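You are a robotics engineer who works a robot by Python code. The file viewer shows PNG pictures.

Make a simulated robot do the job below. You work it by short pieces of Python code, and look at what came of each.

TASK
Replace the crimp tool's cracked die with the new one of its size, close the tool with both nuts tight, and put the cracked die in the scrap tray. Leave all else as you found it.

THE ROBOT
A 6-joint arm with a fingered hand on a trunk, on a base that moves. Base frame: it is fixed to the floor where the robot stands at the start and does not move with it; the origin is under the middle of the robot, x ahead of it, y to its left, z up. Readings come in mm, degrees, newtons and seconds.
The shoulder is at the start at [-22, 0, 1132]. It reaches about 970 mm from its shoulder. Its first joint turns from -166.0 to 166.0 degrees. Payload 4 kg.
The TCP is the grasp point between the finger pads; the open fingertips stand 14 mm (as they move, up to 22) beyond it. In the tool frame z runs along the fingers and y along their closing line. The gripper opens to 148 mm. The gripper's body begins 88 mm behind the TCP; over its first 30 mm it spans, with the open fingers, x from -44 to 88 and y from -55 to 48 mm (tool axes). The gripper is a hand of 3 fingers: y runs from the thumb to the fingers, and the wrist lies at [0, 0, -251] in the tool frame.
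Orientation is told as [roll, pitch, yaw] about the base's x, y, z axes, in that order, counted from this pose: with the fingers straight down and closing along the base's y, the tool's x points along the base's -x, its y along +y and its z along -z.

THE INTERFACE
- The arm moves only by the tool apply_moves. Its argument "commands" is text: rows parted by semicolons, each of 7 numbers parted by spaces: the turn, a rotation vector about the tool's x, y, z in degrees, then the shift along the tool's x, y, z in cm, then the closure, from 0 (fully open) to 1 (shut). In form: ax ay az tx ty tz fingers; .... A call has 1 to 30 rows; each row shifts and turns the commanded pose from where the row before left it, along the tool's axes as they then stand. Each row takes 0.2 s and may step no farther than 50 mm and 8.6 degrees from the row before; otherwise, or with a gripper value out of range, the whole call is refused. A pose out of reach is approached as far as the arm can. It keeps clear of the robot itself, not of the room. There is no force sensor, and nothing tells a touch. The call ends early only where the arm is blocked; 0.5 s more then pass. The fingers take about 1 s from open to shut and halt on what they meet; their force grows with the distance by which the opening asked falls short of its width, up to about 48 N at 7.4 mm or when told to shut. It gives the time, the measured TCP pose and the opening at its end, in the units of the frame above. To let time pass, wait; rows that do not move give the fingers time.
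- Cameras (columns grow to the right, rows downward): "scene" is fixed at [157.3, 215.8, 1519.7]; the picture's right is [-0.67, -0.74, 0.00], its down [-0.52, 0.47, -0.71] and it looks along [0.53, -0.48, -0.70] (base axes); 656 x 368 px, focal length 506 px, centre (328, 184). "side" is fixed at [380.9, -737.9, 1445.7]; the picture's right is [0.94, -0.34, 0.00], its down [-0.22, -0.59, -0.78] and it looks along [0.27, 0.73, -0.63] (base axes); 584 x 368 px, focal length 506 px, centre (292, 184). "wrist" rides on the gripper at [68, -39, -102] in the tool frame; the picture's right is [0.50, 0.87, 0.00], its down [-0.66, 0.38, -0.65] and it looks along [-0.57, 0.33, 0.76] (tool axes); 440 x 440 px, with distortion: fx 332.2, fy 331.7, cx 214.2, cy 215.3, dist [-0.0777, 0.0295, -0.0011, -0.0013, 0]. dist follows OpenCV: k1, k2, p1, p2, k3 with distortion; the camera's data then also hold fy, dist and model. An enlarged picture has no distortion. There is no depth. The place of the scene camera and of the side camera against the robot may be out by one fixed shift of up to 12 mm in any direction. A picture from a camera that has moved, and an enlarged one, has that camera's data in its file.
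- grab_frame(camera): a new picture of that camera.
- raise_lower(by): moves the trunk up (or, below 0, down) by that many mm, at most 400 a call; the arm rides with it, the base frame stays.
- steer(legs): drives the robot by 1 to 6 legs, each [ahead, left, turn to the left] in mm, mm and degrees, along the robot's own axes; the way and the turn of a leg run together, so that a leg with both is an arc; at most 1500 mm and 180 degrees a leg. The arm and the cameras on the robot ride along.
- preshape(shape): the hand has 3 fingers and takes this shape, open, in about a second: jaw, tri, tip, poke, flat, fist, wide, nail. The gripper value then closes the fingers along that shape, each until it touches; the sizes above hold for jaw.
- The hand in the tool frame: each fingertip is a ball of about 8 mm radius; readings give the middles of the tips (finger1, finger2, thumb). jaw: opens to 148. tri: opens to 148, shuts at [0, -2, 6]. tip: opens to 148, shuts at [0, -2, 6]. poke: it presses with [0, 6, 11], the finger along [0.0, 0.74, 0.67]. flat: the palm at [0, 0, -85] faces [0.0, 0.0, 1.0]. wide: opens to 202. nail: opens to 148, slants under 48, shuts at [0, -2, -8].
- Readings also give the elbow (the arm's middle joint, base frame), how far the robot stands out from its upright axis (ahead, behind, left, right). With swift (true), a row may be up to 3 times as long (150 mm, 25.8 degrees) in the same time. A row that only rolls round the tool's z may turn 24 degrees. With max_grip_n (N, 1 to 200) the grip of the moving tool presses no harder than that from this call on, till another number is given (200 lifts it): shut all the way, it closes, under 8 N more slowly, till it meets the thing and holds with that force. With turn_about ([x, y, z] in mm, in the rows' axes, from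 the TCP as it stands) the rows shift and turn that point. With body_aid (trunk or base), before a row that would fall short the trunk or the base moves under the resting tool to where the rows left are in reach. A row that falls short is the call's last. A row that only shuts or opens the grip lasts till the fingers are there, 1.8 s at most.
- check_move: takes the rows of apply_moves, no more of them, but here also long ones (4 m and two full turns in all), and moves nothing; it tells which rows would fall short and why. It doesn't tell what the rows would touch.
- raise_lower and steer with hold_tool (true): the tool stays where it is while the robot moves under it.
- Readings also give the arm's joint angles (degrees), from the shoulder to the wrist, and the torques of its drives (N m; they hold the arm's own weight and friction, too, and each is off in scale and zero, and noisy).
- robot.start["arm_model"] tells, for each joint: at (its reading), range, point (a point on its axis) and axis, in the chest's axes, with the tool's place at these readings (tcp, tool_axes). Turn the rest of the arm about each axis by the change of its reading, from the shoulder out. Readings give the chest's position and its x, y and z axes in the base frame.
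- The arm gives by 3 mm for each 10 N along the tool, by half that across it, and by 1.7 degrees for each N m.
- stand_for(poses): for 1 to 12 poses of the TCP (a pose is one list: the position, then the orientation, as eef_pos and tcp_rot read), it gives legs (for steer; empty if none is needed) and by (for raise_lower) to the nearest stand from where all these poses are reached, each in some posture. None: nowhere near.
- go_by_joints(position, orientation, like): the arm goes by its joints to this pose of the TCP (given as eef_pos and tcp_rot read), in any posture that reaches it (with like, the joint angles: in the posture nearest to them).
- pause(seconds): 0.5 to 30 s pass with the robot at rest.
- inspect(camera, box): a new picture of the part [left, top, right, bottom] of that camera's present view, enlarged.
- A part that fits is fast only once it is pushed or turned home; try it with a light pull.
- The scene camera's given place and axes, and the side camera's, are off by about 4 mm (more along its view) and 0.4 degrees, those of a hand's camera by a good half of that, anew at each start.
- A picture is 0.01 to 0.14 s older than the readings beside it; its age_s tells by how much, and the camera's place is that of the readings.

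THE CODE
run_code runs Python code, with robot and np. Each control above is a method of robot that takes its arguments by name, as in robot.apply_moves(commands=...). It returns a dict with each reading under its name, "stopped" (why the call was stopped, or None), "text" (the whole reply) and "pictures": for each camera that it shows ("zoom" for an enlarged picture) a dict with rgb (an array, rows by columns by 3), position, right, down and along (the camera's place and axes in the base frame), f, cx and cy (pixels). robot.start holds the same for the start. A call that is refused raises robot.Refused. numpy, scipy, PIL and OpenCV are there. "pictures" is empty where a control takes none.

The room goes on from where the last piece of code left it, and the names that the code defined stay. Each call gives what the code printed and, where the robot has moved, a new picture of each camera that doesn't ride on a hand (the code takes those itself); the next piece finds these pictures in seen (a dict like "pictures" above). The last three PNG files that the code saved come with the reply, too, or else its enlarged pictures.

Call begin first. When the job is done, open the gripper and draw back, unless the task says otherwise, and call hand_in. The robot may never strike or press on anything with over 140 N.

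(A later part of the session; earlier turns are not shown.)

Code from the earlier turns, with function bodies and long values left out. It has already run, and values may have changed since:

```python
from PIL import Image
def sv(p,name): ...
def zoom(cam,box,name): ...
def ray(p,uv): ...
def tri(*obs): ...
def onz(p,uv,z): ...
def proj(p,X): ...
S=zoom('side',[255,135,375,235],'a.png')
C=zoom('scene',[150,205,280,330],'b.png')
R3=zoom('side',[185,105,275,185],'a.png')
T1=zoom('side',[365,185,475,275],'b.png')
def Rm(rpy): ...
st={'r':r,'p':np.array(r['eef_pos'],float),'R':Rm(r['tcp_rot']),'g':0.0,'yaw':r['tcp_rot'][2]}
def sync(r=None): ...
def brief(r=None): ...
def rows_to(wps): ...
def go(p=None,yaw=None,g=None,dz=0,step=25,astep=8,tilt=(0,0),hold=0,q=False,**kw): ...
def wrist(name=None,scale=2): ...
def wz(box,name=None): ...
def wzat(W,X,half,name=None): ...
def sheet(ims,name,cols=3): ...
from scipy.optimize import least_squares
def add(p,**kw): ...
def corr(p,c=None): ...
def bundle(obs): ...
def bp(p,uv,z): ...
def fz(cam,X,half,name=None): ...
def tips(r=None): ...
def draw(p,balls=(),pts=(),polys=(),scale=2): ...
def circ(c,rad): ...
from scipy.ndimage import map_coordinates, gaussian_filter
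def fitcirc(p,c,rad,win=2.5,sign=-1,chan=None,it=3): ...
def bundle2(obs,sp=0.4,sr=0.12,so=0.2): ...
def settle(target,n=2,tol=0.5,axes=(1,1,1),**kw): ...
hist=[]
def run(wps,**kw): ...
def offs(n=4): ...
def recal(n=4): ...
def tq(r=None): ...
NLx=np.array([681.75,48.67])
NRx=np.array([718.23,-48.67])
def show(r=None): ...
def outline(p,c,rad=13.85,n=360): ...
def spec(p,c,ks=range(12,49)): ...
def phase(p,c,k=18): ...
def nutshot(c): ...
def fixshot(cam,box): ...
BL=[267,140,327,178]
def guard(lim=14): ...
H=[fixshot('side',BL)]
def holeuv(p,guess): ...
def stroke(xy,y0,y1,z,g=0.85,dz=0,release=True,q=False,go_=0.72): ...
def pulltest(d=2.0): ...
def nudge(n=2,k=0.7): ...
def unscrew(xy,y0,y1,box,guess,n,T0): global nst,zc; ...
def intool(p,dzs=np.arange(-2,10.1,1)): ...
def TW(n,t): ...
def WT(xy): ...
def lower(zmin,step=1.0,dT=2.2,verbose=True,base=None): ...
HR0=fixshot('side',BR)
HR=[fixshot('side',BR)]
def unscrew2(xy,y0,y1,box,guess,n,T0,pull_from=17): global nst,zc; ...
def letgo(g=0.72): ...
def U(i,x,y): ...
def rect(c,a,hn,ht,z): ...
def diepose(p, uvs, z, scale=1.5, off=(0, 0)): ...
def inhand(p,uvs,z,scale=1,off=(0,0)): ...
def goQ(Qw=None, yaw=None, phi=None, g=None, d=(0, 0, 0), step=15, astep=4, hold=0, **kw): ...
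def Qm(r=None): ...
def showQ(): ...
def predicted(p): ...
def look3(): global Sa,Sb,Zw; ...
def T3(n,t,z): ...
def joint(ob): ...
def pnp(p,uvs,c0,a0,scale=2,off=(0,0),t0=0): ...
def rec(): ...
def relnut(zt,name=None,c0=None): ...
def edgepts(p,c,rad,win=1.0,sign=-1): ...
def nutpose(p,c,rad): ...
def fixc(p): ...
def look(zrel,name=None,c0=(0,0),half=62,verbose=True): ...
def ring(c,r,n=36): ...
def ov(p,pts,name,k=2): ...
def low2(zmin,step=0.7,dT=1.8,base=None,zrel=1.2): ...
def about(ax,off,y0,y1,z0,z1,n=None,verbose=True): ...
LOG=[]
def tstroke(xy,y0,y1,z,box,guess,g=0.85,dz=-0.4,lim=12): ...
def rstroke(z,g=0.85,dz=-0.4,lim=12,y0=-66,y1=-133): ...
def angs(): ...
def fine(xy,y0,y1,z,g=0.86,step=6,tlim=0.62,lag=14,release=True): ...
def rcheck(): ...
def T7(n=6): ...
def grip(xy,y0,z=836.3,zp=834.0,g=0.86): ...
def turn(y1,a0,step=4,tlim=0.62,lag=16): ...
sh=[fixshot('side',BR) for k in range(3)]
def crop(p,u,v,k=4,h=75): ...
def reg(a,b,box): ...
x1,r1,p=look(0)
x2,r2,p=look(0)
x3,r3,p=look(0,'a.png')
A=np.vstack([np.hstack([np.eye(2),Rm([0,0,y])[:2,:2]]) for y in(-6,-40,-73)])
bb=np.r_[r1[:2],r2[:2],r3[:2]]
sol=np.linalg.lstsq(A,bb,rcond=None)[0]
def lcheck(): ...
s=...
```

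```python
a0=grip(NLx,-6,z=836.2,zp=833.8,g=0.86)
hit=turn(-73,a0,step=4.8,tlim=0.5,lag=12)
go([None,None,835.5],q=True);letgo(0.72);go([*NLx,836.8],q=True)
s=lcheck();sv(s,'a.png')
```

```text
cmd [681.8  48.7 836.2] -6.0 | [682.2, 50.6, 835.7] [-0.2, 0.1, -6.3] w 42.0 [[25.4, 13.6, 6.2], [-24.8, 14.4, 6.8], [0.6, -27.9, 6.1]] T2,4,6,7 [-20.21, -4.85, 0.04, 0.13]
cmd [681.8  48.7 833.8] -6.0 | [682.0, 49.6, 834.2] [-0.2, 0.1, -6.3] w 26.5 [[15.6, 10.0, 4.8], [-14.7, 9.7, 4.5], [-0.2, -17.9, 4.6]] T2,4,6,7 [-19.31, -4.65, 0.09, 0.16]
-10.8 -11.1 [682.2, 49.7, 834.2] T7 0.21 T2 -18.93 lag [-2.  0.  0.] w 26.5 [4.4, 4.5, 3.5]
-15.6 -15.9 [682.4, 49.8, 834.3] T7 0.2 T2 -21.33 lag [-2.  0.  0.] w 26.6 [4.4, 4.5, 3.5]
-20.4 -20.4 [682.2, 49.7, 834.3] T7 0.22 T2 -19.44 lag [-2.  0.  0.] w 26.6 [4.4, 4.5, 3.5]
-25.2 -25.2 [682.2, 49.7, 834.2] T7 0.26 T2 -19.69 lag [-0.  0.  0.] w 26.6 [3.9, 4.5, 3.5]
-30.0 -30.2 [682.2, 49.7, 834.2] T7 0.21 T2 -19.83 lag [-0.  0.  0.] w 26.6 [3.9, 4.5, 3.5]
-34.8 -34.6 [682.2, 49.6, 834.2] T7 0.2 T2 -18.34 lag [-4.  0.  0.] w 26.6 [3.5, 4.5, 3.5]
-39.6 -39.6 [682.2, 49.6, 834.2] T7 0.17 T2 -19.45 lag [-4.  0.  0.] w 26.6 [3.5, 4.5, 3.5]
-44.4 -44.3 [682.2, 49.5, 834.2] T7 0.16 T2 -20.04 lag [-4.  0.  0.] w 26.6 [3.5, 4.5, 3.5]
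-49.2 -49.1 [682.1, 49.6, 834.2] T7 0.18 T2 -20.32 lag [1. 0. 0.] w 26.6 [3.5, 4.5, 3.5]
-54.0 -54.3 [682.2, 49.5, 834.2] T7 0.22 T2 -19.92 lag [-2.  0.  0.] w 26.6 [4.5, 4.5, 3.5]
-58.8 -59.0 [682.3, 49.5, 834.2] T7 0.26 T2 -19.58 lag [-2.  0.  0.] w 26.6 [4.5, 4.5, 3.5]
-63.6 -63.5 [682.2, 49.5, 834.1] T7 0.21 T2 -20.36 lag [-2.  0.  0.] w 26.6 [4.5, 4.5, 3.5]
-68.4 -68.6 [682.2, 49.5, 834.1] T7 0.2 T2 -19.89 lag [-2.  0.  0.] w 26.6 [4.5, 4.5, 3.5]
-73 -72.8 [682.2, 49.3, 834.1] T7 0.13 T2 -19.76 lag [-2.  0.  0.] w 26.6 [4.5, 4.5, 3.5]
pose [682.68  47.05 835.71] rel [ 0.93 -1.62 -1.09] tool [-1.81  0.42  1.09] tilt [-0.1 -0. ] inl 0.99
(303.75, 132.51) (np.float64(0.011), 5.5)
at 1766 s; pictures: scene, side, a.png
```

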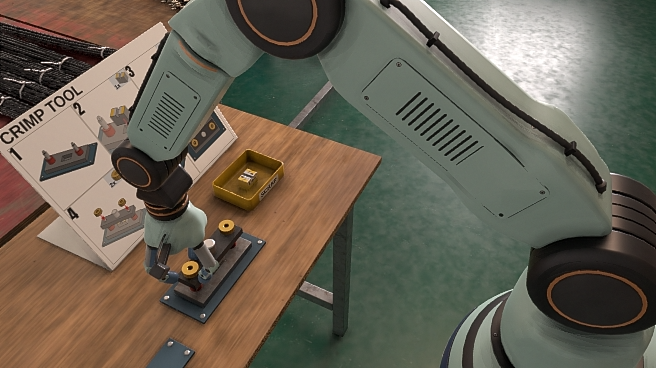

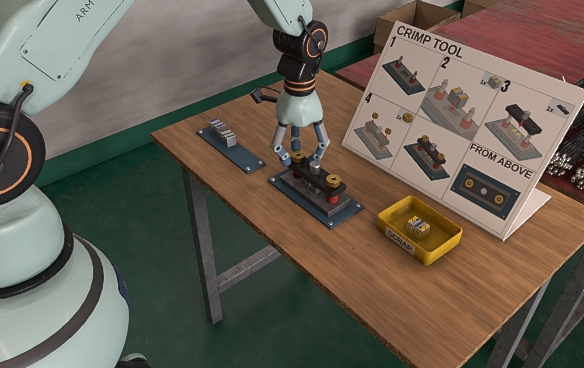

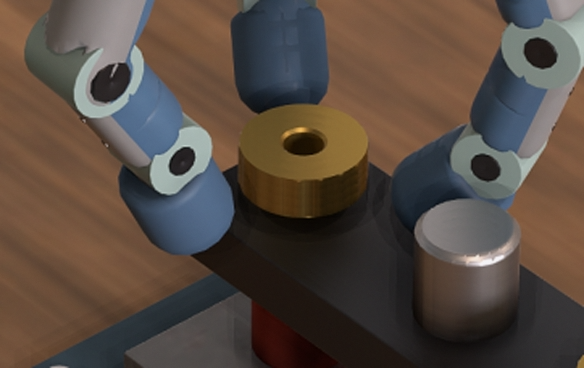

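```python
st['p']=st['p']+np.array([0.3,0.7,0.])
a0=grip(NLx,-6,z=836.2,zp=833.8,g=0.86)
hit=turn(-60,a0,step=3,tlim=0.5,lag=13)
go([None,None,835],q=True);letgo(0.72);go([*NLx,836.8],q=True)
s=lcheck();sv(s,'a.png')
```

```text
cmd [681.8  48.7 836.2] -6.0 | [681.8, 48.4, 834.8] [0.0, 0.1, -6.5] w 40.6 [[24.0, 13.6, 6.2], [-25.1, 14.5, 5.9], [-0.2, -27.9, 5.8]] T2,4,6,7 [-20.0, -5.53, -0.02, 0.16]
cmd [681.8  48.7 833.8] -6.0 | [681.7, 48.4, 835.5] [-0.1, 0.0, -6.3] w 24.2 [[16.5, 9.9, 4.8], [-15.8, 9.8, 4.9], [0.3, -17.5, 4.3]] T2,4,6,7 [-18.98, -4.4, 0.23, 0.15]
-9.0 -9.0 [681.7, 48.3, 835.5] T7 0.13 T2 -17.8 lag [-2.  0.  0.] w 24.2 [4.8, 4.9, 4.3]
-12.0 -12.0 [681.7, 48.4, 835.5] T7 0.16 T2 -18.06 lag [-6. -3.  0.] w 24.0 [5.3, 4.9, 4.3]
-15.0 -14.9 [681.6, 48.5, 835.5] T7 0.2 T2 -18.29 lag [-2. -2.  0.] w 24.3 [5.2, 4.1, 4.3]
-18.0 -17.8 [681.5, 48.6, 835.5] T7 0.12 T2 -17.97 lag [-2. -0.  0.] w 24.3 [4.4, 4.9, 4.3]
-21.0 -21.1 [681.4, 48.7, 835.5] T7 0.21 T2 -18.32 lag [-2. -0.  0.] w 24.3 [4.4, 4.9, 4.3]
-24.0 -24.0 [681.5, 48.7, 835.5] T7 0.18 T2 -18.57 lag [-2. -0.  0.] w 23.9 [4.4, 4.9, 4.3]
-27.0 -27.0 [681.5, 48.7, 835.6] T7 0.16 T2 -18.86 lag [-2. -0.  0.] w 23.9 [4.4, 4.9, 4.3]
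-30.0 -29.9 [681.5, 48.8, 835.7] T7 0.14 T2 -19.8 lag [-2. -0.  0.] w 24.2 [4.4, 4.9, 4.3]
-33.0 -33.1 [681.4, 48.2, 834.7] T7 0.23 T2 -18.57 lag [ 1.  4. -0.] w 24.1 [5.9, 5.5, 5.7]
-36.0 -36.0 [681.3, 48.0, 834.7] T7 0.22 T2 -17.97 lag [ 1.  4. -1.] w 24.2 [5.9, 5.5, 4.8]
-39.0 -38.9 [681.6, 47.9, 834.7] T7 0.11 T2 -18.05 lag [-0.  5. -1.] w 24.2 [4.7, 4.9, 4.8]
-42.0 -41.9 [681.7, 47.9, 834.7] T7 0.04 T2 -18.21 lag [-1.  1. -2.] w 24.2 [4.9, 5.1, 5.6]
-45.0 -44.8 [681.7, 48.0, 834.7] T7 0.08 T2 -18.59 lag [-6. -0. -2.] w 24.2 [5.1, 5.6, 5.6]
-48.0 -48.1 [682.7, 48.4, 835.0] T7 0.16 T2 -17.85 lag [-6. -6. -2.] w 24.1 [5.4, 5.7, 5.6]
-51.0 -50.9 [682.6, 48.5, 834.9] T7 0.31 T2 -17.85 lag [-8. -6. -2.] w 24.1 [4.9, 5.7, 5.6]
-54.0 -53.8 [682.7, 48.5, 834.9] T7 0.29 T2 -18.39 lag [-8. -6. -2.] w 24.2 [4.9, 5.7, 5.6]
-57.0 -56.7 [682.5, 48.6, 835.0] T7 0.47 T2 -18.57 lag [-8. -7. -2.] w 24.2 [4.9, 4.9, 5.6]
-60 -59.7 [682.6, 48.3, 834.9] T7 0.47 T2 -18.53 lag [-8. -7. -2.] w 24.2 [4.9, 4.9, 5.6]
pose [683.47  48.36 835.95] rel [ 1.72 -0.31 -0.85] tool [-0.8   1.57  0.84] tilt [-0.1  0.1] inl 0.99
(303.73, 133.02) (np.float64(0.013), 7.4)
at 1784 s; pictures: scene, side, a.png
```

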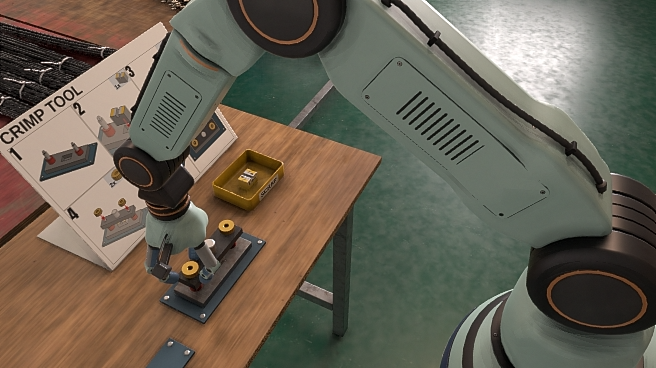

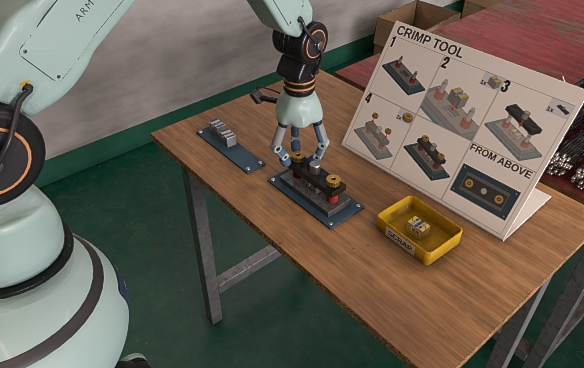

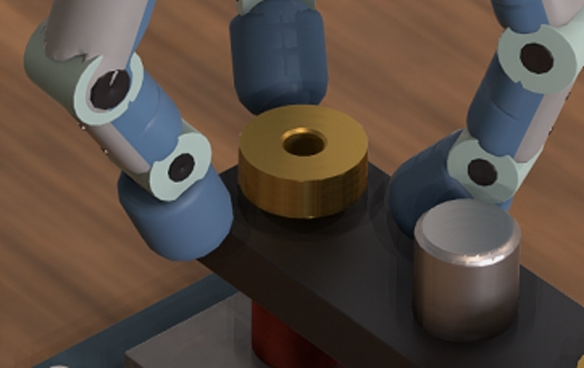

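```python
def grip2(xy,y0,z=836.2,zp=833.8,g=0.86,wmax=25.5,tries=4):
    for k in range(tries):
        a0=grip(xy,y0,z,zp,g)
        if st['r']['width']<wmax: return a0
        if k<tries-1: go([None,None,835],q=True);letgo(0.72)
    return a0
a0=grip2(NLx,-16)
hit=turn(-52,a0,step=3,tlim=0.68,lag=13)
go([None,None,835],q=True);letgo(0.72);go([*NLx,836.8],q=True)
s=lcheck();sv(s,'a.png')
```

```text
cmd [681.8  48.7 836.2] -16.0 | [681.2, 47.1, 835.0] [-0.2, 0.2, -16.1] w 39.9 [[24.5, 15.1, 6.0], [-24.8, 14.0, 6.4], [-0.4, -28.1, 5.6]] T2,4,6,7 [-19.91, -5.01, 0.13, 0.09]
cmd [681.8  48.7 833.8] -16.0 | [680.2, 48.1, 832.8] [-0.1, 0.1, -16.3] w 29.0 [[16.0, 7.9, 4.2], [-16.5, 8.6, 3.5], [0.5, -18.3, 4.4]] T2,4,6,7 [-20.29, -4.73, 0.05, 0.28]
cmd [681.8  48.7 836.2] -16.0 | [680.9, 47.7, 835.6] [-0.2, 0.2, -16.4] w 42.3 [[24.5, 13.5, 5.5], [-24.5, 14.8, 6.5], [0.0, -29.6, 5.9]] T2,4,6,7 [-20.55, -4.4, 0.04, 0.18]
cmd [681.8  48.7 833.8] -16.0 | [682.4, 48.2, 833.8] [-0.2, 0.2, -16.4] w 26.0 [[14.4, 10.4, 5.5], [-16.6, 10.0, 5.2], [0.3, -18.8, 5.3]] T2,4,6,7 [-19.47, -4.17, 0.03, 0.15]
cmd [681.8  48.7 836.2] -16.0 | [679.8, 47.8, 835.2] [-0.2, 0.2, -16.4] w 40.9 [[25.0, 14.1, 6.4], [-25.2, 13.7, 6.3], [-0.1, -28.2, 5.5]] T2,4,6,7 [-20.27, -5.18, 0.03, 0.1]
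cmd [681.8  48.7 833.8] -16.0 | [679.8, 47.9, 834.8] [-0.2, 0.2, -16.4] w 27.4 [[16.8, 8.0, 3.7], [-16.8, 10.4, 4.0], [0.4, -18.4, 4.2]] T2,4,6,7 [-19.15, -4.36, 0.08, 0.21]
cmd [681.8  48.7 836.2] -16.0 | [680.4, 47.7, 836.4] [-0.2, 0.2, -16.4] w 41.7 [[24.3, 14.4, 5.4], [-23.8, 14.2, 6.1], [-0.3, -28.6, 5.7]] T2,4,6,7 [-20.18, -4.7, 0.18, 0.09]
cmd [681.8  48.7 833.8] -16.0 | [680.4, 47.5, 834.0] [-0.2, 0.1, -16.4] w 27.2 [[15.6, 9.5, 3.6], [-15.4, 9.5, 4.1], [-0.1, -18.9, 4.4]] T2,4,6,7 [-19.69, -4.35, 0.16, 0.11]
-19.0 -19.1 [680.5, 47.2, 833.9] T7 0.26 T2 -20.02 lag [-6. -1.  3.] w 27.6 [4.7, 4.3, 4.1]
-22.0 -21.9 [680.8, 47.1, 833.9] T7 0.35 T2 -19.37 lag [-10. -10.   3.] w 27.6 [4.2, 3.8, 4.1]
-25.0 -24.7 [682.2, 47.6, 834.4] T7 0.36 T2 -20.23 lag [-10. -10.   3.] w 27.5 [4.2, 3.8, 4.1]
-28.0 -28.1 [681.9, 49.5, 833.3] T7 0.22 T2 -20.17 lag [-3. -7.  3.] w 27.6 [3.4, 4.2, 4.1]
-31.0 -30.8 [681.9, 49.4, 833.3] T7 0.28 T2 -20.42 lag [ -8. -10.   3.] w 27.5 [3.4, 3.7, 4.1]
-34.0 -34.0 [681.6, 49.7, 833.3] T7 0.3 T2 -19.96 lag [ -8. -13.   3.] w 27.6 [3.4, 3.8, 4.1]
-37.0 -37.0 [675.3, 43.1, 830.3] T7 0.14 T2 -27.13 lag [132.  93.  -1.] w 23.4 [-17.7, -8.2, -0.2]
pose [683.75  48.07 835.21] rel [ 2.   -0.6  -1.59] tool [-1.15  1.75  1.57] tilt [-0.1 -0. ] inl 0.99
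(303.75, 133.48) (np.float64(0.016), -4.9)
at 1814 s; pictures: scene, side, a.png
```

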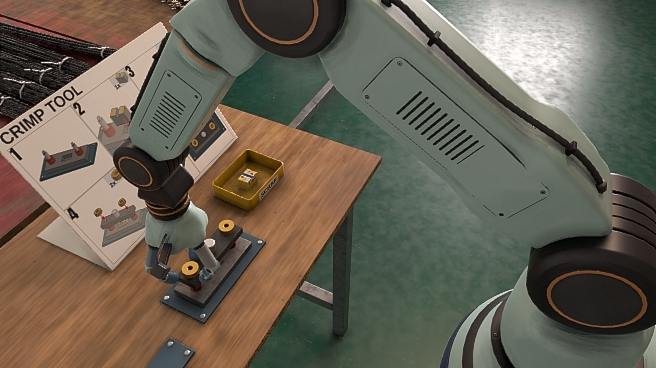

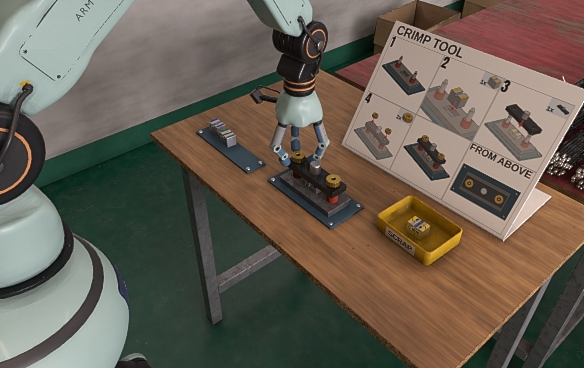

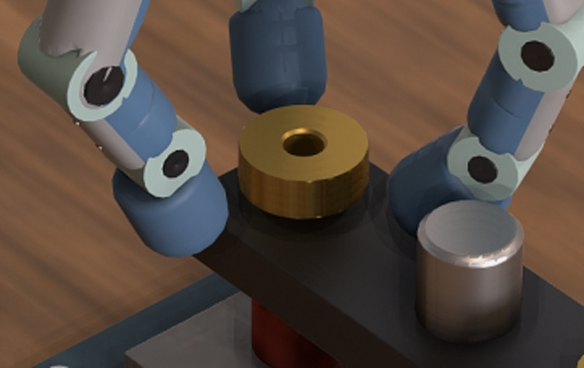

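```python
go([None,None,880],q=True,step=12);show()
def which(p):
    for cam in('scene','side'):
        if np.linalg.norm(np.array(p['position'])-np.array(robot.start['pictures'][cam]['position']))<25: return cam
    return 'wrist'
def boxof(p):
    cam=which(p);p0=robot.start['pictures'][cam];k=p['f']/p0['f'];h,w=p['rgb'].shape[:2]
    l=p0['cx']-p['cx']/k;t=p0['cy']-p['cy']/k
    return cam,np.round([l,t,l+w/k,t+h/k],1)
early=[]
for k in['z1','z2','z3','z4','z5','z6','S','C','S0','C0','R3','T1','T2','Z','Z0','h','Za','Zb','Z2']:
    p=globals()[k]
    if isinstance(p,dict) and 'rgb' in p and which(p)!='wrist': print(k,boxof(p),p['rgb'].shape);early.append(k)
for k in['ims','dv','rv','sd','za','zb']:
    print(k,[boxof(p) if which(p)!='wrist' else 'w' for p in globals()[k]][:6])
sheet([np.array(Image.fromarray(globals()[k]['rgb']).resize((400,240))) for k in early],'a.png',3)
```

```text
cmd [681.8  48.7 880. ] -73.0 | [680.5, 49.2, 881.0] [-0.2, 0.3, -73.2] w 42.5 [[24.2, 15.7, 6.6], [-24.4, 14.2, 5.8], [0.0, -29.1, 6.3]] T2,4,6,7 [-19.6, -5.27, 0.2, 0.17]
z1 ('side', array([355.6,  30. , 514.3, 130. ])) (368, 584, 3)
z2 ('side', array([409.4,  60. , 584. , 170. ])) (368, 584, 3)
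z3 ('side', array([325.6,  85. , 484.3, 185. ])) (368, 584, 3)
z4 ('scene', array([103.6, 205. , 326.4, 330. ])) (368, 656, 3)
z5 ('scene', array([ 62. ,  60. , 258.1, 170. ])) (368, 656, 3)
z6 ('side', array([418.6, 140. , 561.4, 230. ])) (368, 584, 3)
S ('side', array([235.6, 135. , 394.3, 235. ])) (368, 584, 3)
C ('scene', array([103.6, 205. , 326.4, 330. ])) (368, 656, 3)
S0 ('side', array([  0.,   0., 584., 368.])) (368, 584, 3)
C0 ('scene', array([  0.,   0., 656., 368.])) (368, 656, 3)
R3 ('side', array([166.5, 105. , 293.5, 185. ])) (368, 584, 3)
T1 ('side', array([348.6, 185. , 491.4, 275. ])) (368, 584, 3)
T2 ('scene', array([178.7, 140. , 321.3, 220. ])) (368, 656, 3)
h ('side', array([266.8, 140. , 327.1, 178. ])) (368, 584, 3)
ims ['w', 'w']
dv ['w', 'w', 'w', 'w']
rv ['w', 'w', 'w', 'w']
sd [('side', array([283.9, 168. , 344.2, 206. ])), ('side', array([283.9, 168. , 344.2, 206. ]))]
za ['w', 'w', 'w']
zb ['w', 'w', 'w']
at 1815 s; pictures: scene, side, a.png
```

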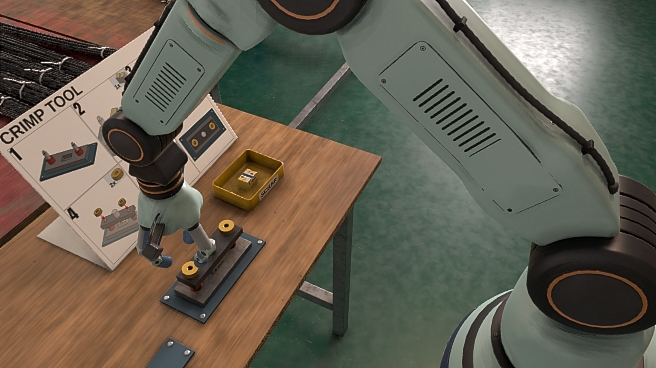

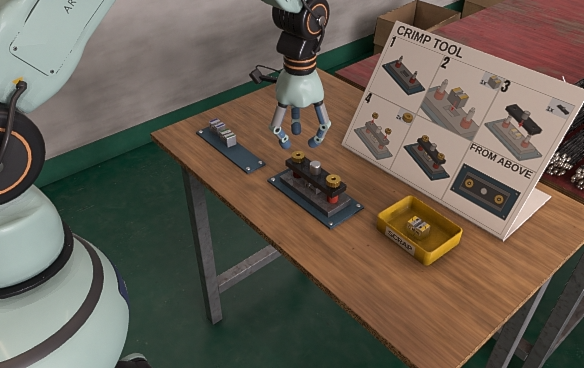

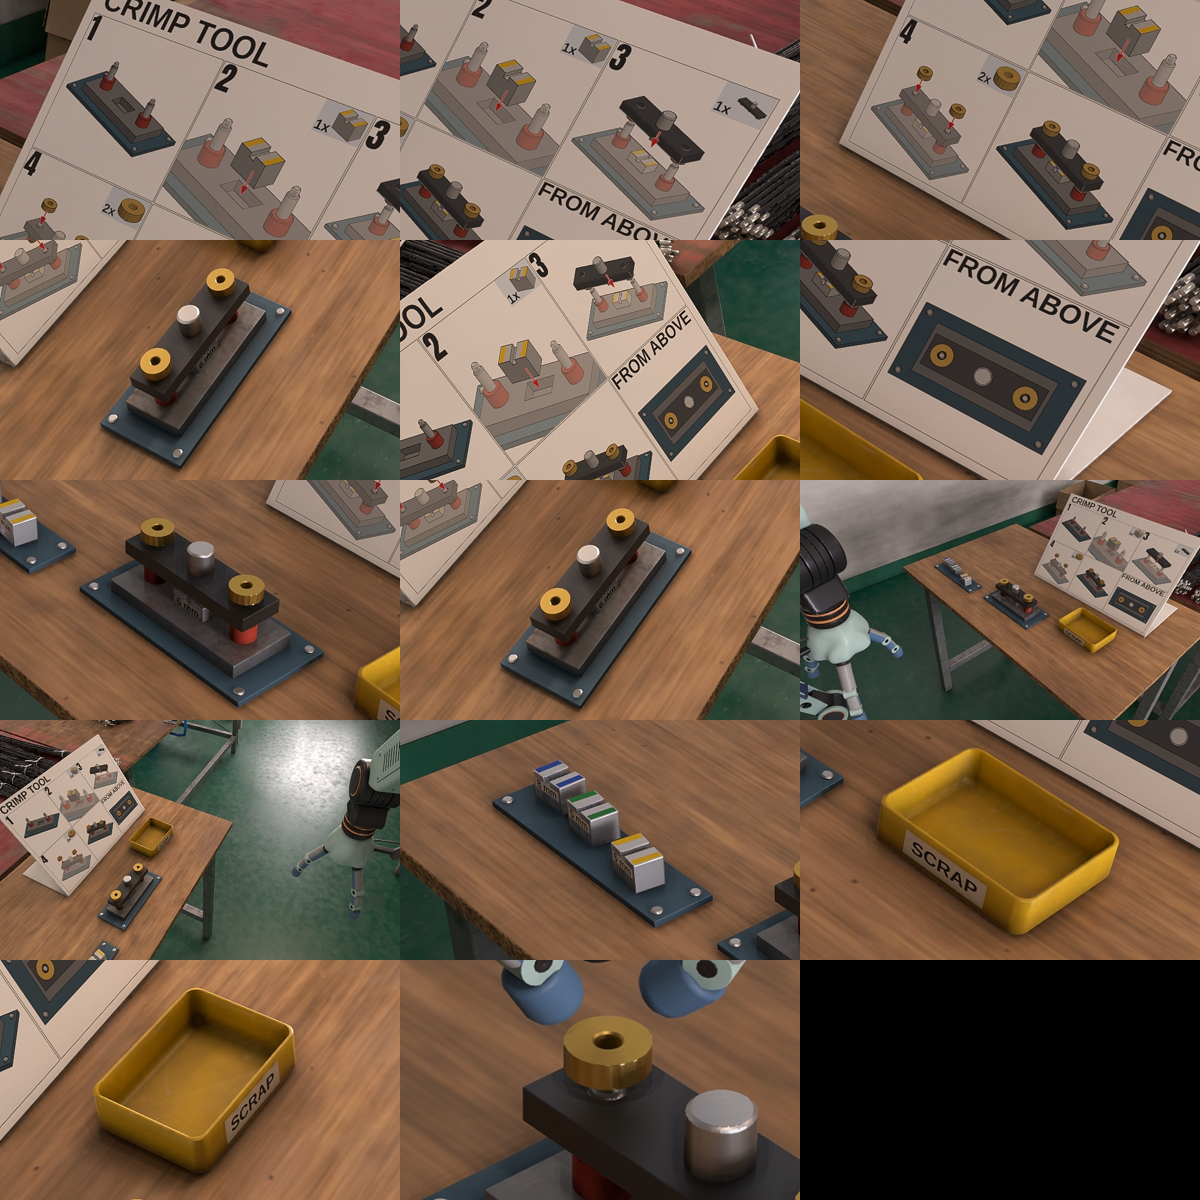

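```python
go([690,20,960],q=True);show()
BS=[240,135,390,235];BC=[140,205,290,330]
def reg2(a,b,c,hw,hh):
    u,v=int(round(c[0])),int(round(c[1]))
    fa=gaussian_filter(a['rgb'].astype(float)[...,:2].sum(-1),0.8);fb=gaussian_filter(b['rgb'].astype(float)[...,:2].sum(-1),0.8)
    yy,xx=np.mgrid[v-hh:v+hh+1,u-hw:u+hw+1]
    def res(x): return (map_coordinates(fb,[yy+x[0],xx+x[1]],order=3)*x[2]+x[3]-fa[yy,xx]).ravel()
    s=least_squares(res,[0,0,1,0],loss='soft_l1',f_scale=4);return np.round(s.x[[1,0]],3)
def compare():
    Sn=fixshot('side',BS);Cn=fixshot('scene',BC)
    for nm,a_,b_ in(('side',S,Sn),('scene',C,Cn)):
        for lab,X in(('L',[*NLx,836.3]),('R',[*NRx,836.3]),('knob',[700,0,843.5])):
            c=proj(b_,np.array(X));dv=(np.array(proj(b_,np.array(X)-[0,0,1.25]))-c)
            d1=reg2(a_,b_,c,13,9);d2=reg2(a_,b_,c,28,18)
            print(nm,lab,np.round(c),'hole',d1,'face',d2,'px/turn',np.round(dv,2),'deg lower',round(360*d1[1]/dv[1]),round(360*d2[1]/dv[1]))
    return Sn,Cn
Sn,Cn=compare();print(S['cx'],Sn['cx'],S['cy'],Sn['cy'],C['cx'],Cn['cx'],C['cy'],Cn['cy'])
sheet([S['rgb'],Sn['rgb']],'a.png',2);sheet([C['rgb'],Cn['rgb']],'b.png',2)
```

```text
cmd [690.  20. 960.] -73.0 | [688.1, 19.5, 958.0] [-0.2, 0.3, -73.2] w 42.5 [[24.2, 15.7, 6.6], [-24.4, 14.2, 5.8], [0.0, -29.1, 6.3]] T2,4,6,7 [-18.08, -6.38, 0.13, 0.19]
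side L [229.  85.] hole [-0.11   0.145] face [0.007 0.154] px/turn [-0.02  1.8 ] deg lower 29 31
side R [358. 173.] hole [-0.251  0.085] face [-0.077  0.12 ] px/turn [-0.12  1.84] deg lower 17 23
side knob [292. 118.] hole [0.368 0.501] face [0.269 0.513] px/turn [-0.07  1.84] deg lower 98 101
scene L [256. 187.] hole [0.08  0.098] face [0.054 0.1  ] px/turn [0.42 1.31] deg lower 27 27
scene R [364.  63.] hole [0.039 0.082] face [0.011 0.098] px/turn [0.29 1.34] deg lower 22 26
scene knob [310. 115.] hole [ 0.763 -0.422] face [ 0.725 -0.449] px/turn [0.35 1.34] deg lower -113 -120
207.4 207.4 180.3 180.3 660.7 660.7 -61.8 -61.8
at 1817 s; pictures: scene, side, a.png, b.png
```

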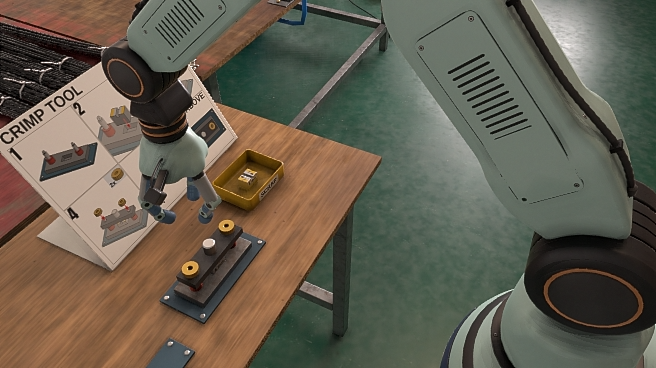

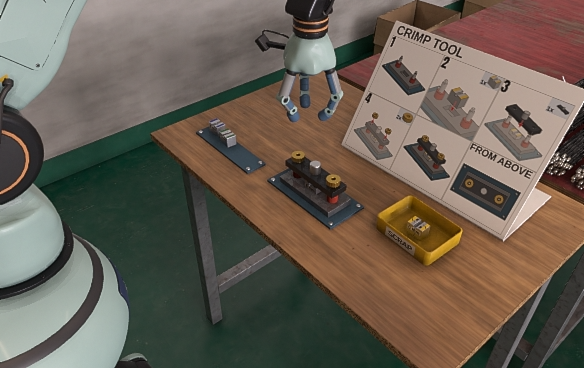

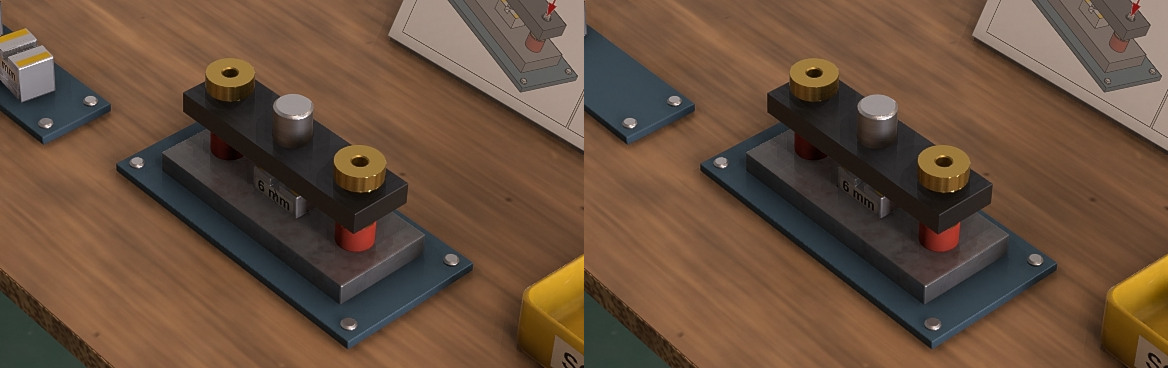

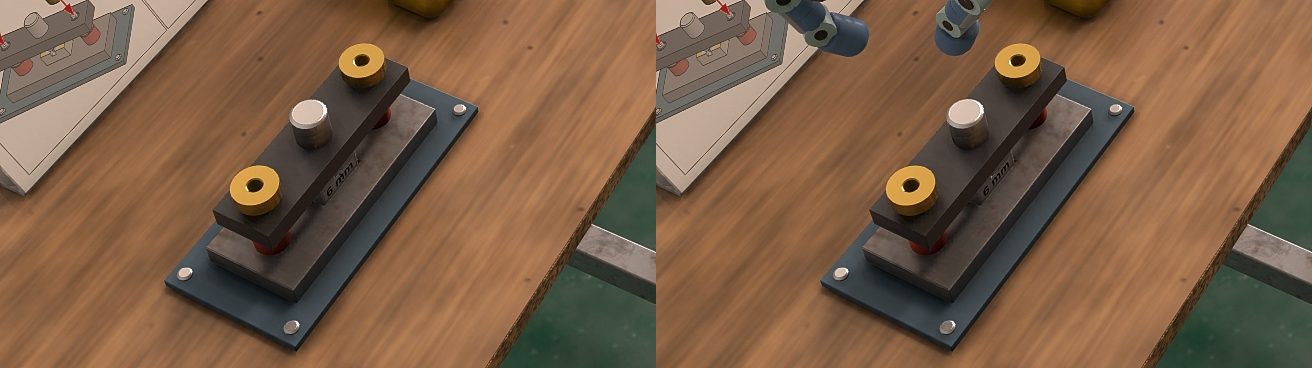

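```python
hist.clear()
go([*NLx,900],yaw=-40,q=True,hold=1)
for z in(880,865,855,846): go([None,None,z],yaw=-16,q=True,hold=1)
print(offs(5));nudge(5,0.8)
go([*NLx,836.8],q=True,step=5,hold=1);show()
x1,r1,p=look(-1)
a0=grip2(NLx,-16,z=835.8,zp=833.2,wmax=26.5,tries=3)
def turn2(y1,a0,step=2,tlim=0.46,lag=10):
    y=st['yaw'];Ts=[]
    while y>y1+1e-6:
        y=max(y1,y-step);r=go(yaw=y,q=True);a=angs()-a0;T=r['joint torques'];Ts.append(T[6])
        print(round(y,1),r['tcp_rot'][2],r['eef_pos'],'T7',T[6],'T2',T[1],'lag',np.round(a),'w',r['width'])
        if T[6]>tlim or np.abs(a[:2].mean())>lag or r['eef_pos'][2]>839: return True
    return False
hit=turn2(-36,a0)
go([None,None,835],q=True,g=0.72,hold=3);letgo(0.72);show();go([*NLx,836.8],q=True)
s=lcheck();sv(s,'a.png')
```

```text
(array([-0.99, -1.01, -0.94]), array([-0.113,  0.325, -0.22 ]))
cmd [681.8  48.7 836.8] -16.0 | [682.2, 49.5, 837.1] [-0.2, 0.3, -16.3] w 42.5 [[24.2, 15.7, 6.6], [-24.4, 14.2, 5.8], [0.0, -29.1, 6.3]] T2,4,6,7 [-20.54, -4.37, 0.05, 0.2]
pose [681.91  48.72 834.97] rel [ 0.16  0.05 -1.83] tool [-0.15  0.09  1.83] tilt [0.2 0.2] inl 0.95
cmd [681.8  48.7 835.8] -16.0 | [682.7, 48.8, 837.3] [-0.2, 0.3, -16.3] w 42.5 [[24.2, 15.7, 6.6], [-24.4, 14.2, 5.8], [0.0, -29.1, 6.3]] T2,4,6,7 [-20.18, -4.77, 0.06, 0.14]
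cmd [681.8  48.7 833.2] -16.0 | [682.7, 49.0, 834.6] [-0.2, 0.3, -16.3] w 30.9 [[15.3, 8.9, 4.1], [-15.5, 9.6, 3.1], [0.8, -17.7, 3.5]] T2,4,6,7 [-19.87, -5.99, -0.67, 0.02]
cmd [681.8  48.7 835.8] -16.0 | [683.0, 50.3, 835.4] [-0.2, 0.3, -16.3] w 42.5 [[25.2, 13.3, 6.5], [-24.0, 13.3, 6.3], [0.4, -28.9, 4.8]] T2,4,6,7 [-19.97, -5.02, 0.14, 0.15]
cmd [681.8  48.7 833.2] -16.0 | [682.3, 49.4, 833.5] [-0.2, 0.3, -16.3] w 31.0 [[15.5, 8.5, 3.5], [-15.0, 9.4, 3.2], [0.0, -19.6, 2.8]] T2,4,6,7 [-20.04, -5.31, -0.25, 0.09]
cmd [681.8  48.7 835.8] -16.0 | [681.5, 50.3, 836.4] [-0.2, 0.3, -16.3] w 42.1 [[24.2, 13.4, 5.7], [-24.0, 14.0, 5.7], [-0.1, -28.6, 5.7]] T2,4,6,7 [-20.4, -4.44, 0.09, 0.12]
cmd [681.8  48.7 833.2] -16.0 | [680.6, 48.7, 835.2] [-0.2, 0.3, -16.3] w 31.5 [[14.5, 8.9, 2.1], [-15.3, 9.5, 3.2], [0.4, -17.4, 3.0]] T2,4,6,7 [-19.44, -5.95, -0.59, 0.07]
-18.0 -18.2 [680.8, 48.7, 835.2] T7 0.17 T2 -19.7 lag [-2. -4.  0.] w 31.4
-20.0 -20.0 [681.9, 48.9, 834.5] T7 0.21 T2 -19.3 lag [-4. -5.  0.] w 31.3
-22.0 -21.9 [682.1, 49.0, 834.5] T7 0.36 T2 -19.67 lag [-8. -5.  0.] w 31.3
-24.0 -23.9 [682.2, 49.0, 834.6] T7 0.28 T2 -19.87 lag [-8. -5.  0.] w 31.2
-26.0 -25.5 [682.3, 48.8, 834.5] T7 0.52 T2 -18.58 lag [-10.  -8.   0.] w 31.4
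cmd [681.8  48.7 835. ] -26.0 | [682.5, 48.8, 836.2] [0.0, 0.2, -26.2] w 42.1 [[26.0, 13.8, 4.7], [-24.9, 13.5, 5.3], [0.3, -29.6, 6.6]] T2,4,6,7 [-20.3, -5.32, 0.14, 0.15]
pose [682.06  47.19 834.56] rel [ 0.31 -1.48 -2.24] tool [-1.51 -0.13  2.23] tilt [-0.1  0. ] inl 0.99
(303.75, 133.51) (np.float64(0.014), -4.9)
at 1843 s; pictures: scene, side, a.png
```

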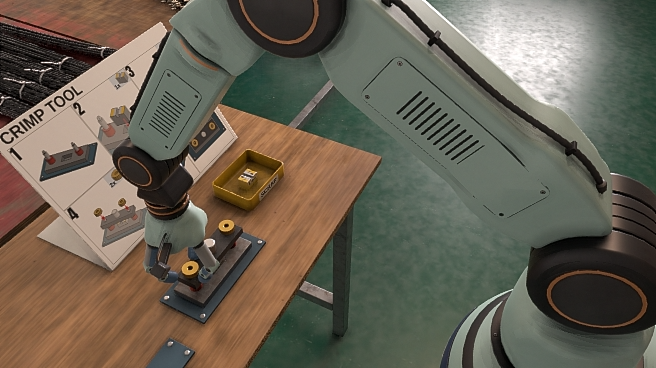

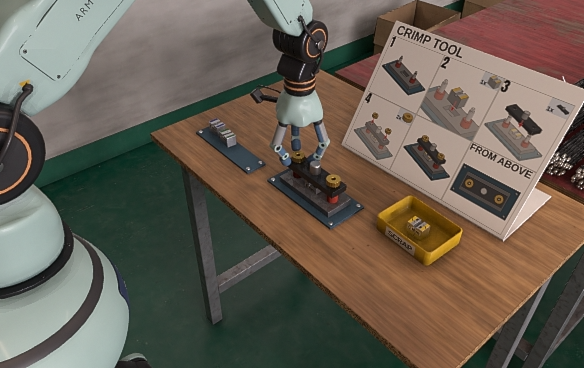

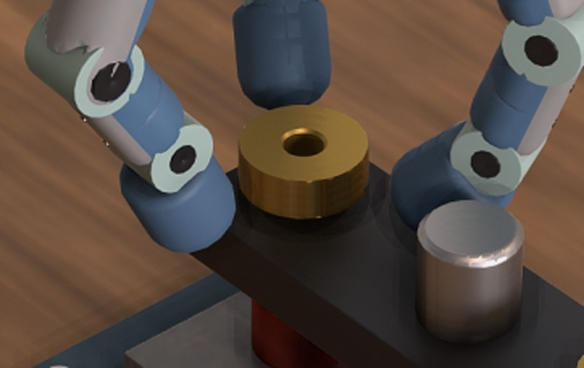

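```python
go([None,None,876],q=True,step=12);hist.clear()
go([*NRx,876],yaw=-80,q=True,hold=1)
for z in(865,855,846): go([None,None,z],q=True,hold=1)
print(offs(4));nudge(4,0.6)
go([*NRx,836.8],q=True,step=5,hold=1);show()
x1,r1,p=look(-1)
a0=grip2(NRx,-80,z=836.2,zp=833.8,wmax=40,tries=1)
hit=turn2(-96,a0,tlim=0.44,lag=9.5)
go([None,None,835],q=True,g=0.72,hold=3);letgo(0.72);show();go([*NRx,836.8],q=True)
s=rcheck();x,rel,pC=look(-1);f=fitcirc(pC,x[:3],13.85,2.0);print(phase(pC,f[0]));sv(s,'a.png')
```

```text
(array([-0.305,  0.745,  0.3  ]), array([-0.121,  0.258, -0.2  ]))
cmd [718.2 -48.7 836.8] -80.0 | [718.6, -49.4, 836.2] [-0.3, -0.1, -80.2] w 42.1 [[26.0, 13.8, 4.7], [-24.9, 13.5, 5.3], [0.3, -29.6, 6.6]] T2,4,6,7 [-20.75, -4.91, -0.02, 0.21]
pose [719.44 -49.85 835.53] rel [ 1.21 -1.18 -1.27] tool [-1.37  1.    1.27] tilt [ 0. -0.] inl 0.96
cmd [718.2 -48.7 836.2] -80.0 | [718.6, -49.4, 836.4] [-0.2, -0.1, -80.2] w 42.1 [[26.0, 13.8, 4.7], [-24.9, 13.5, 5.3], [0.3, -29.6, 6.6]] T2,4,6,7 [-20.52, -4.77, 0.1, 0.13]
cmd [718.2 -48.7 833.8] -80.0 | [716.9, -48.7, 834.6] [-0.1, -0.2, -80.2] w 25.7 [[16.1, 8.5, 4.9], [-15.8, 9.7, 4.6], [-0.2, -19.2, 4.7]] T2,4,6,7 [-19.71, -4.31, 0.11, 0.19]
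-82.0 -82.3 [717.1, -48.8, 834.6] T7 0.19 T2 -20.28 lag [ 0. -2.  0.] w 25.7
-84.0 -84.0 [717.0, -48.8, 834.2] T7 0.26 T2 -20.62 lag [-3.  1.  0.] w 25.8
-86.0 -85.9 [717.0, -49.0, 834.2] T7 0.31 T2 -20.68 lag [-3. -1.  0.] w 26.0
-88.0 -87.6 [716.8, -49.2, 834.1] T7 0.24 T2 -21.01 lag [-3. -1. -2.] w 26.0
-90.0 -89.7 [718.2, -48.6, 834.1] T7 0.47 T2 -20.21 lag [-8. -1. -2.] w 26.4
cmd [718.2 -48.7 835. ] -90.0 | [717.9, -48.3, 836.3] [-0.5, 0.0, -90.1] w 41.5 [[23.4, 13.2, 6.7], [-24.7, 14.3, 5.7], [-0.4, -28.1, 6.7]] T2,4,6,7 [-20.52, -4.71, 0.04, 0.15]
(296.63, 152.55)
pose [718.93 -49.47 834.92] rel [ 0.7  -0.8  -1.88] tool [-1.02  0.33  1.88] tilt [-0.  0.] inl 0.99
(np.float64(0.01), -0.7)
at 1858 s; pictures: scene, side, a.png
```

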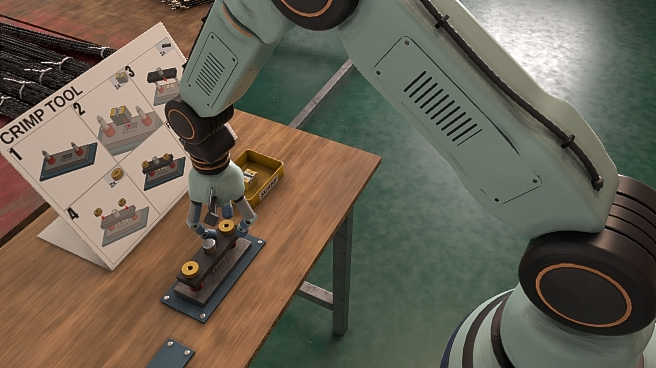

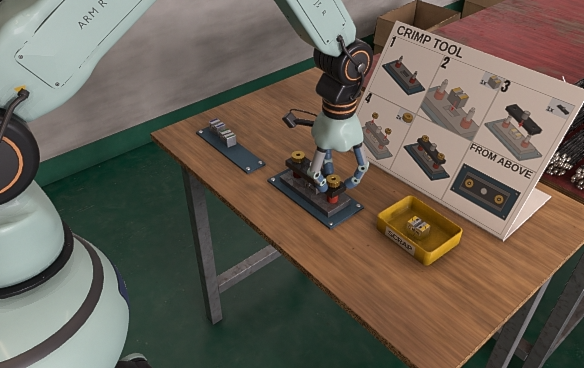

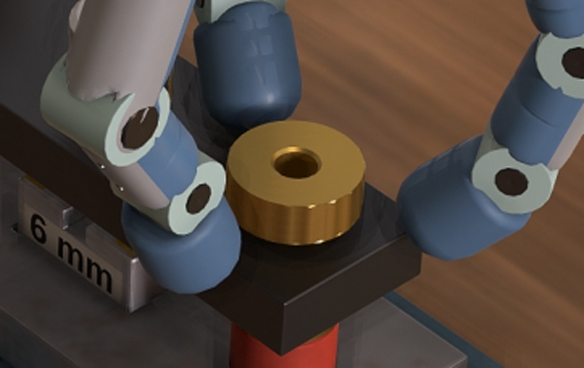

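```python
go([None,None,900],q=True,step=12)
go([660,-60,1000],q=True,g=0.4)
go([590,-110,1050],q=True,g=0.0,hold=4);show()
Sn,Cn=compare()
t1=fixshot('side',[349,185,491,275]);r3=fixshot('side',[167,105,293,185]);d=fixshot('side',[284,168,344,206]);t2=fz('side',[740,-190,775],22)
sheet([S['rgb'],Sn['rgb'],T1['rgb'],t1['rgb'],R3['rgb'],r3['rgb']],'a.png',2)
tt=fixshot('side',[390,208,450,246])
sheet([d['rgb'],tt['rgb']],'b.png',2)
now=robot.grab_frame(camera='side')['pictures']['side'];nowc=robot.grab_frame(camera='scene')['pictures']['scene']
df=lambda a,b:np.clip(np.abs(a.astype(int)-b.astype(int))*4,0,255).astype(np.uint8)
Image.fromarray(np.hstack([df(now['rgb'],robot.start['pictures']['side']['rgb']),df(nowc['rgb'],robot.start['pictures']['scene']['rgb'])])).save('c.png')
```

```text
cmd [ 590. -110. 1050.] -66.0 | [590.8, -107.9, 1049.4] [-0.2, -0.1, -66.3] w 147.5 [[70.8, 40.4, 5.8], [-71.4, 41.3, 5.9], [0.5, -82.0, 5.6]] T2,4,6,7 [-10.04, -6.0, 0.14, 0.13]
side L [229.  85.] hole [-0.099  0.142] face [0.009 0.152] px/turn [-0.02  1.8 ] deg lower 28 30
side R [358. 173.] hole [-0.261  0.082] face [-0.077  0.116] px/turn [-0.12  1.84] deg lower 16 23
side knob [292. 118.] hole [0.373 0.499] face [0.262 0.505] px/turn [-0.07  1.84] deg lower 98 99
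scene L [256. 187.] hole [0.076 0.091] face [0.051 0.094] px/turn [0.42 1.31] deg lower 25 26
scene R [364.  63.] hole [0.034 0.095] face [0.003 0.105] px/turn [0.29 1.34] deg lower 26 28
scene knob [310. 115.] hole [ 0.778 -0.428] face [ 0.727 -0.444] px/turn [0.35 1.34] deg lower -115 -119
at 1863 s; pictures: scene, side, a.png, b.png, c.png
```

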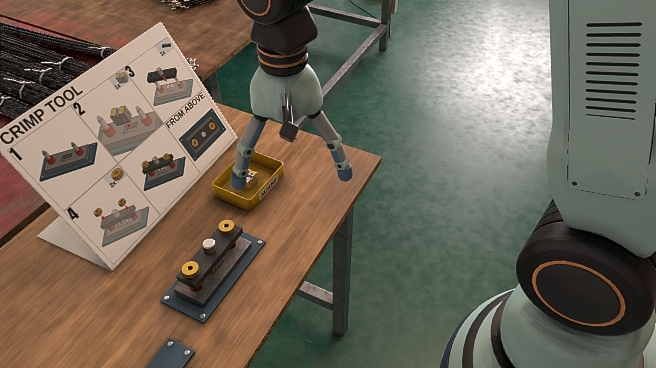

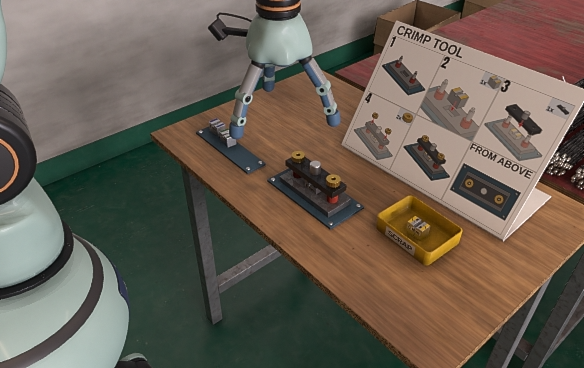

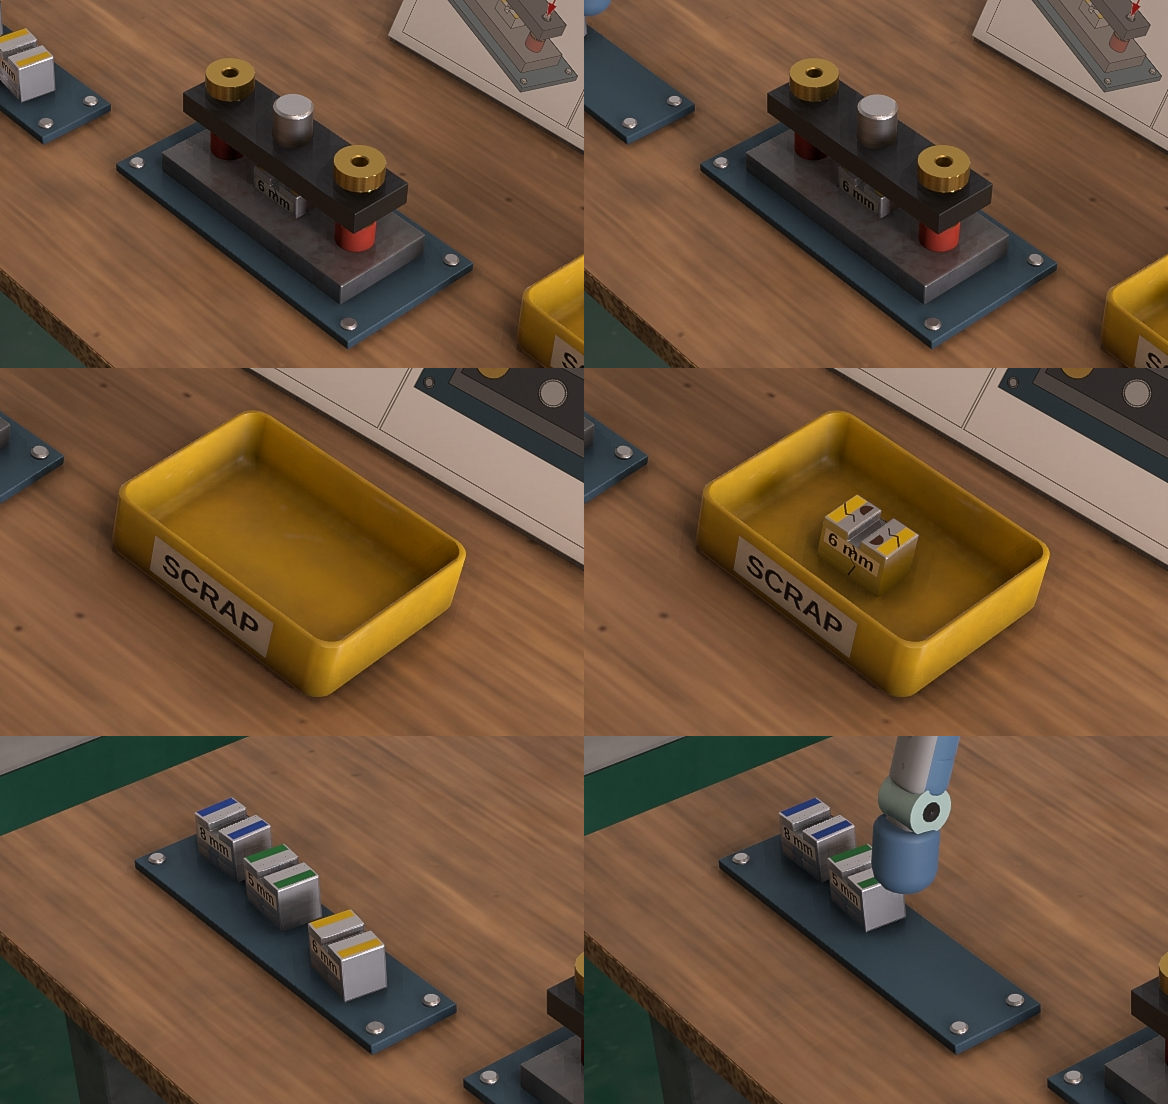

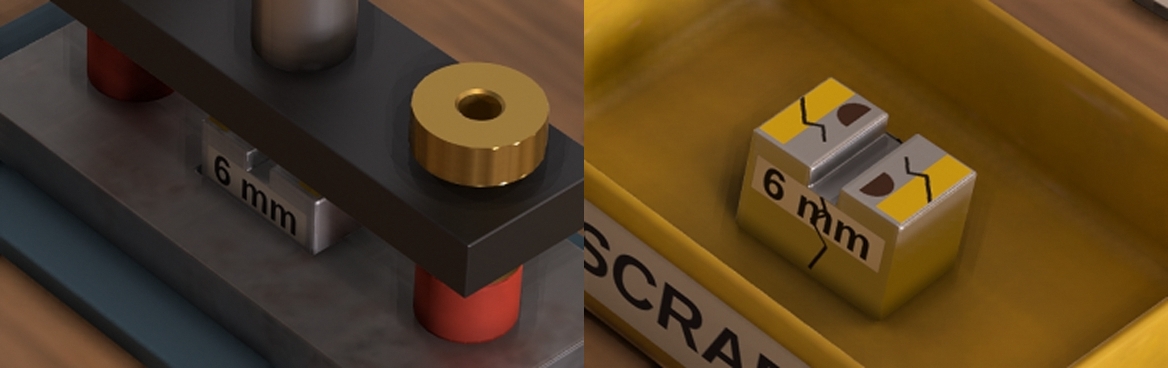

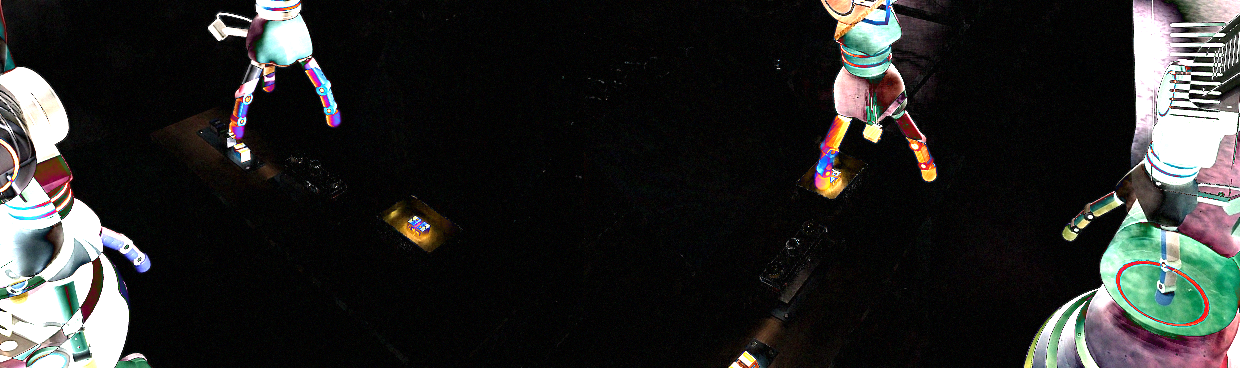

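Request:
hand_in()

```text
Handed in.
```

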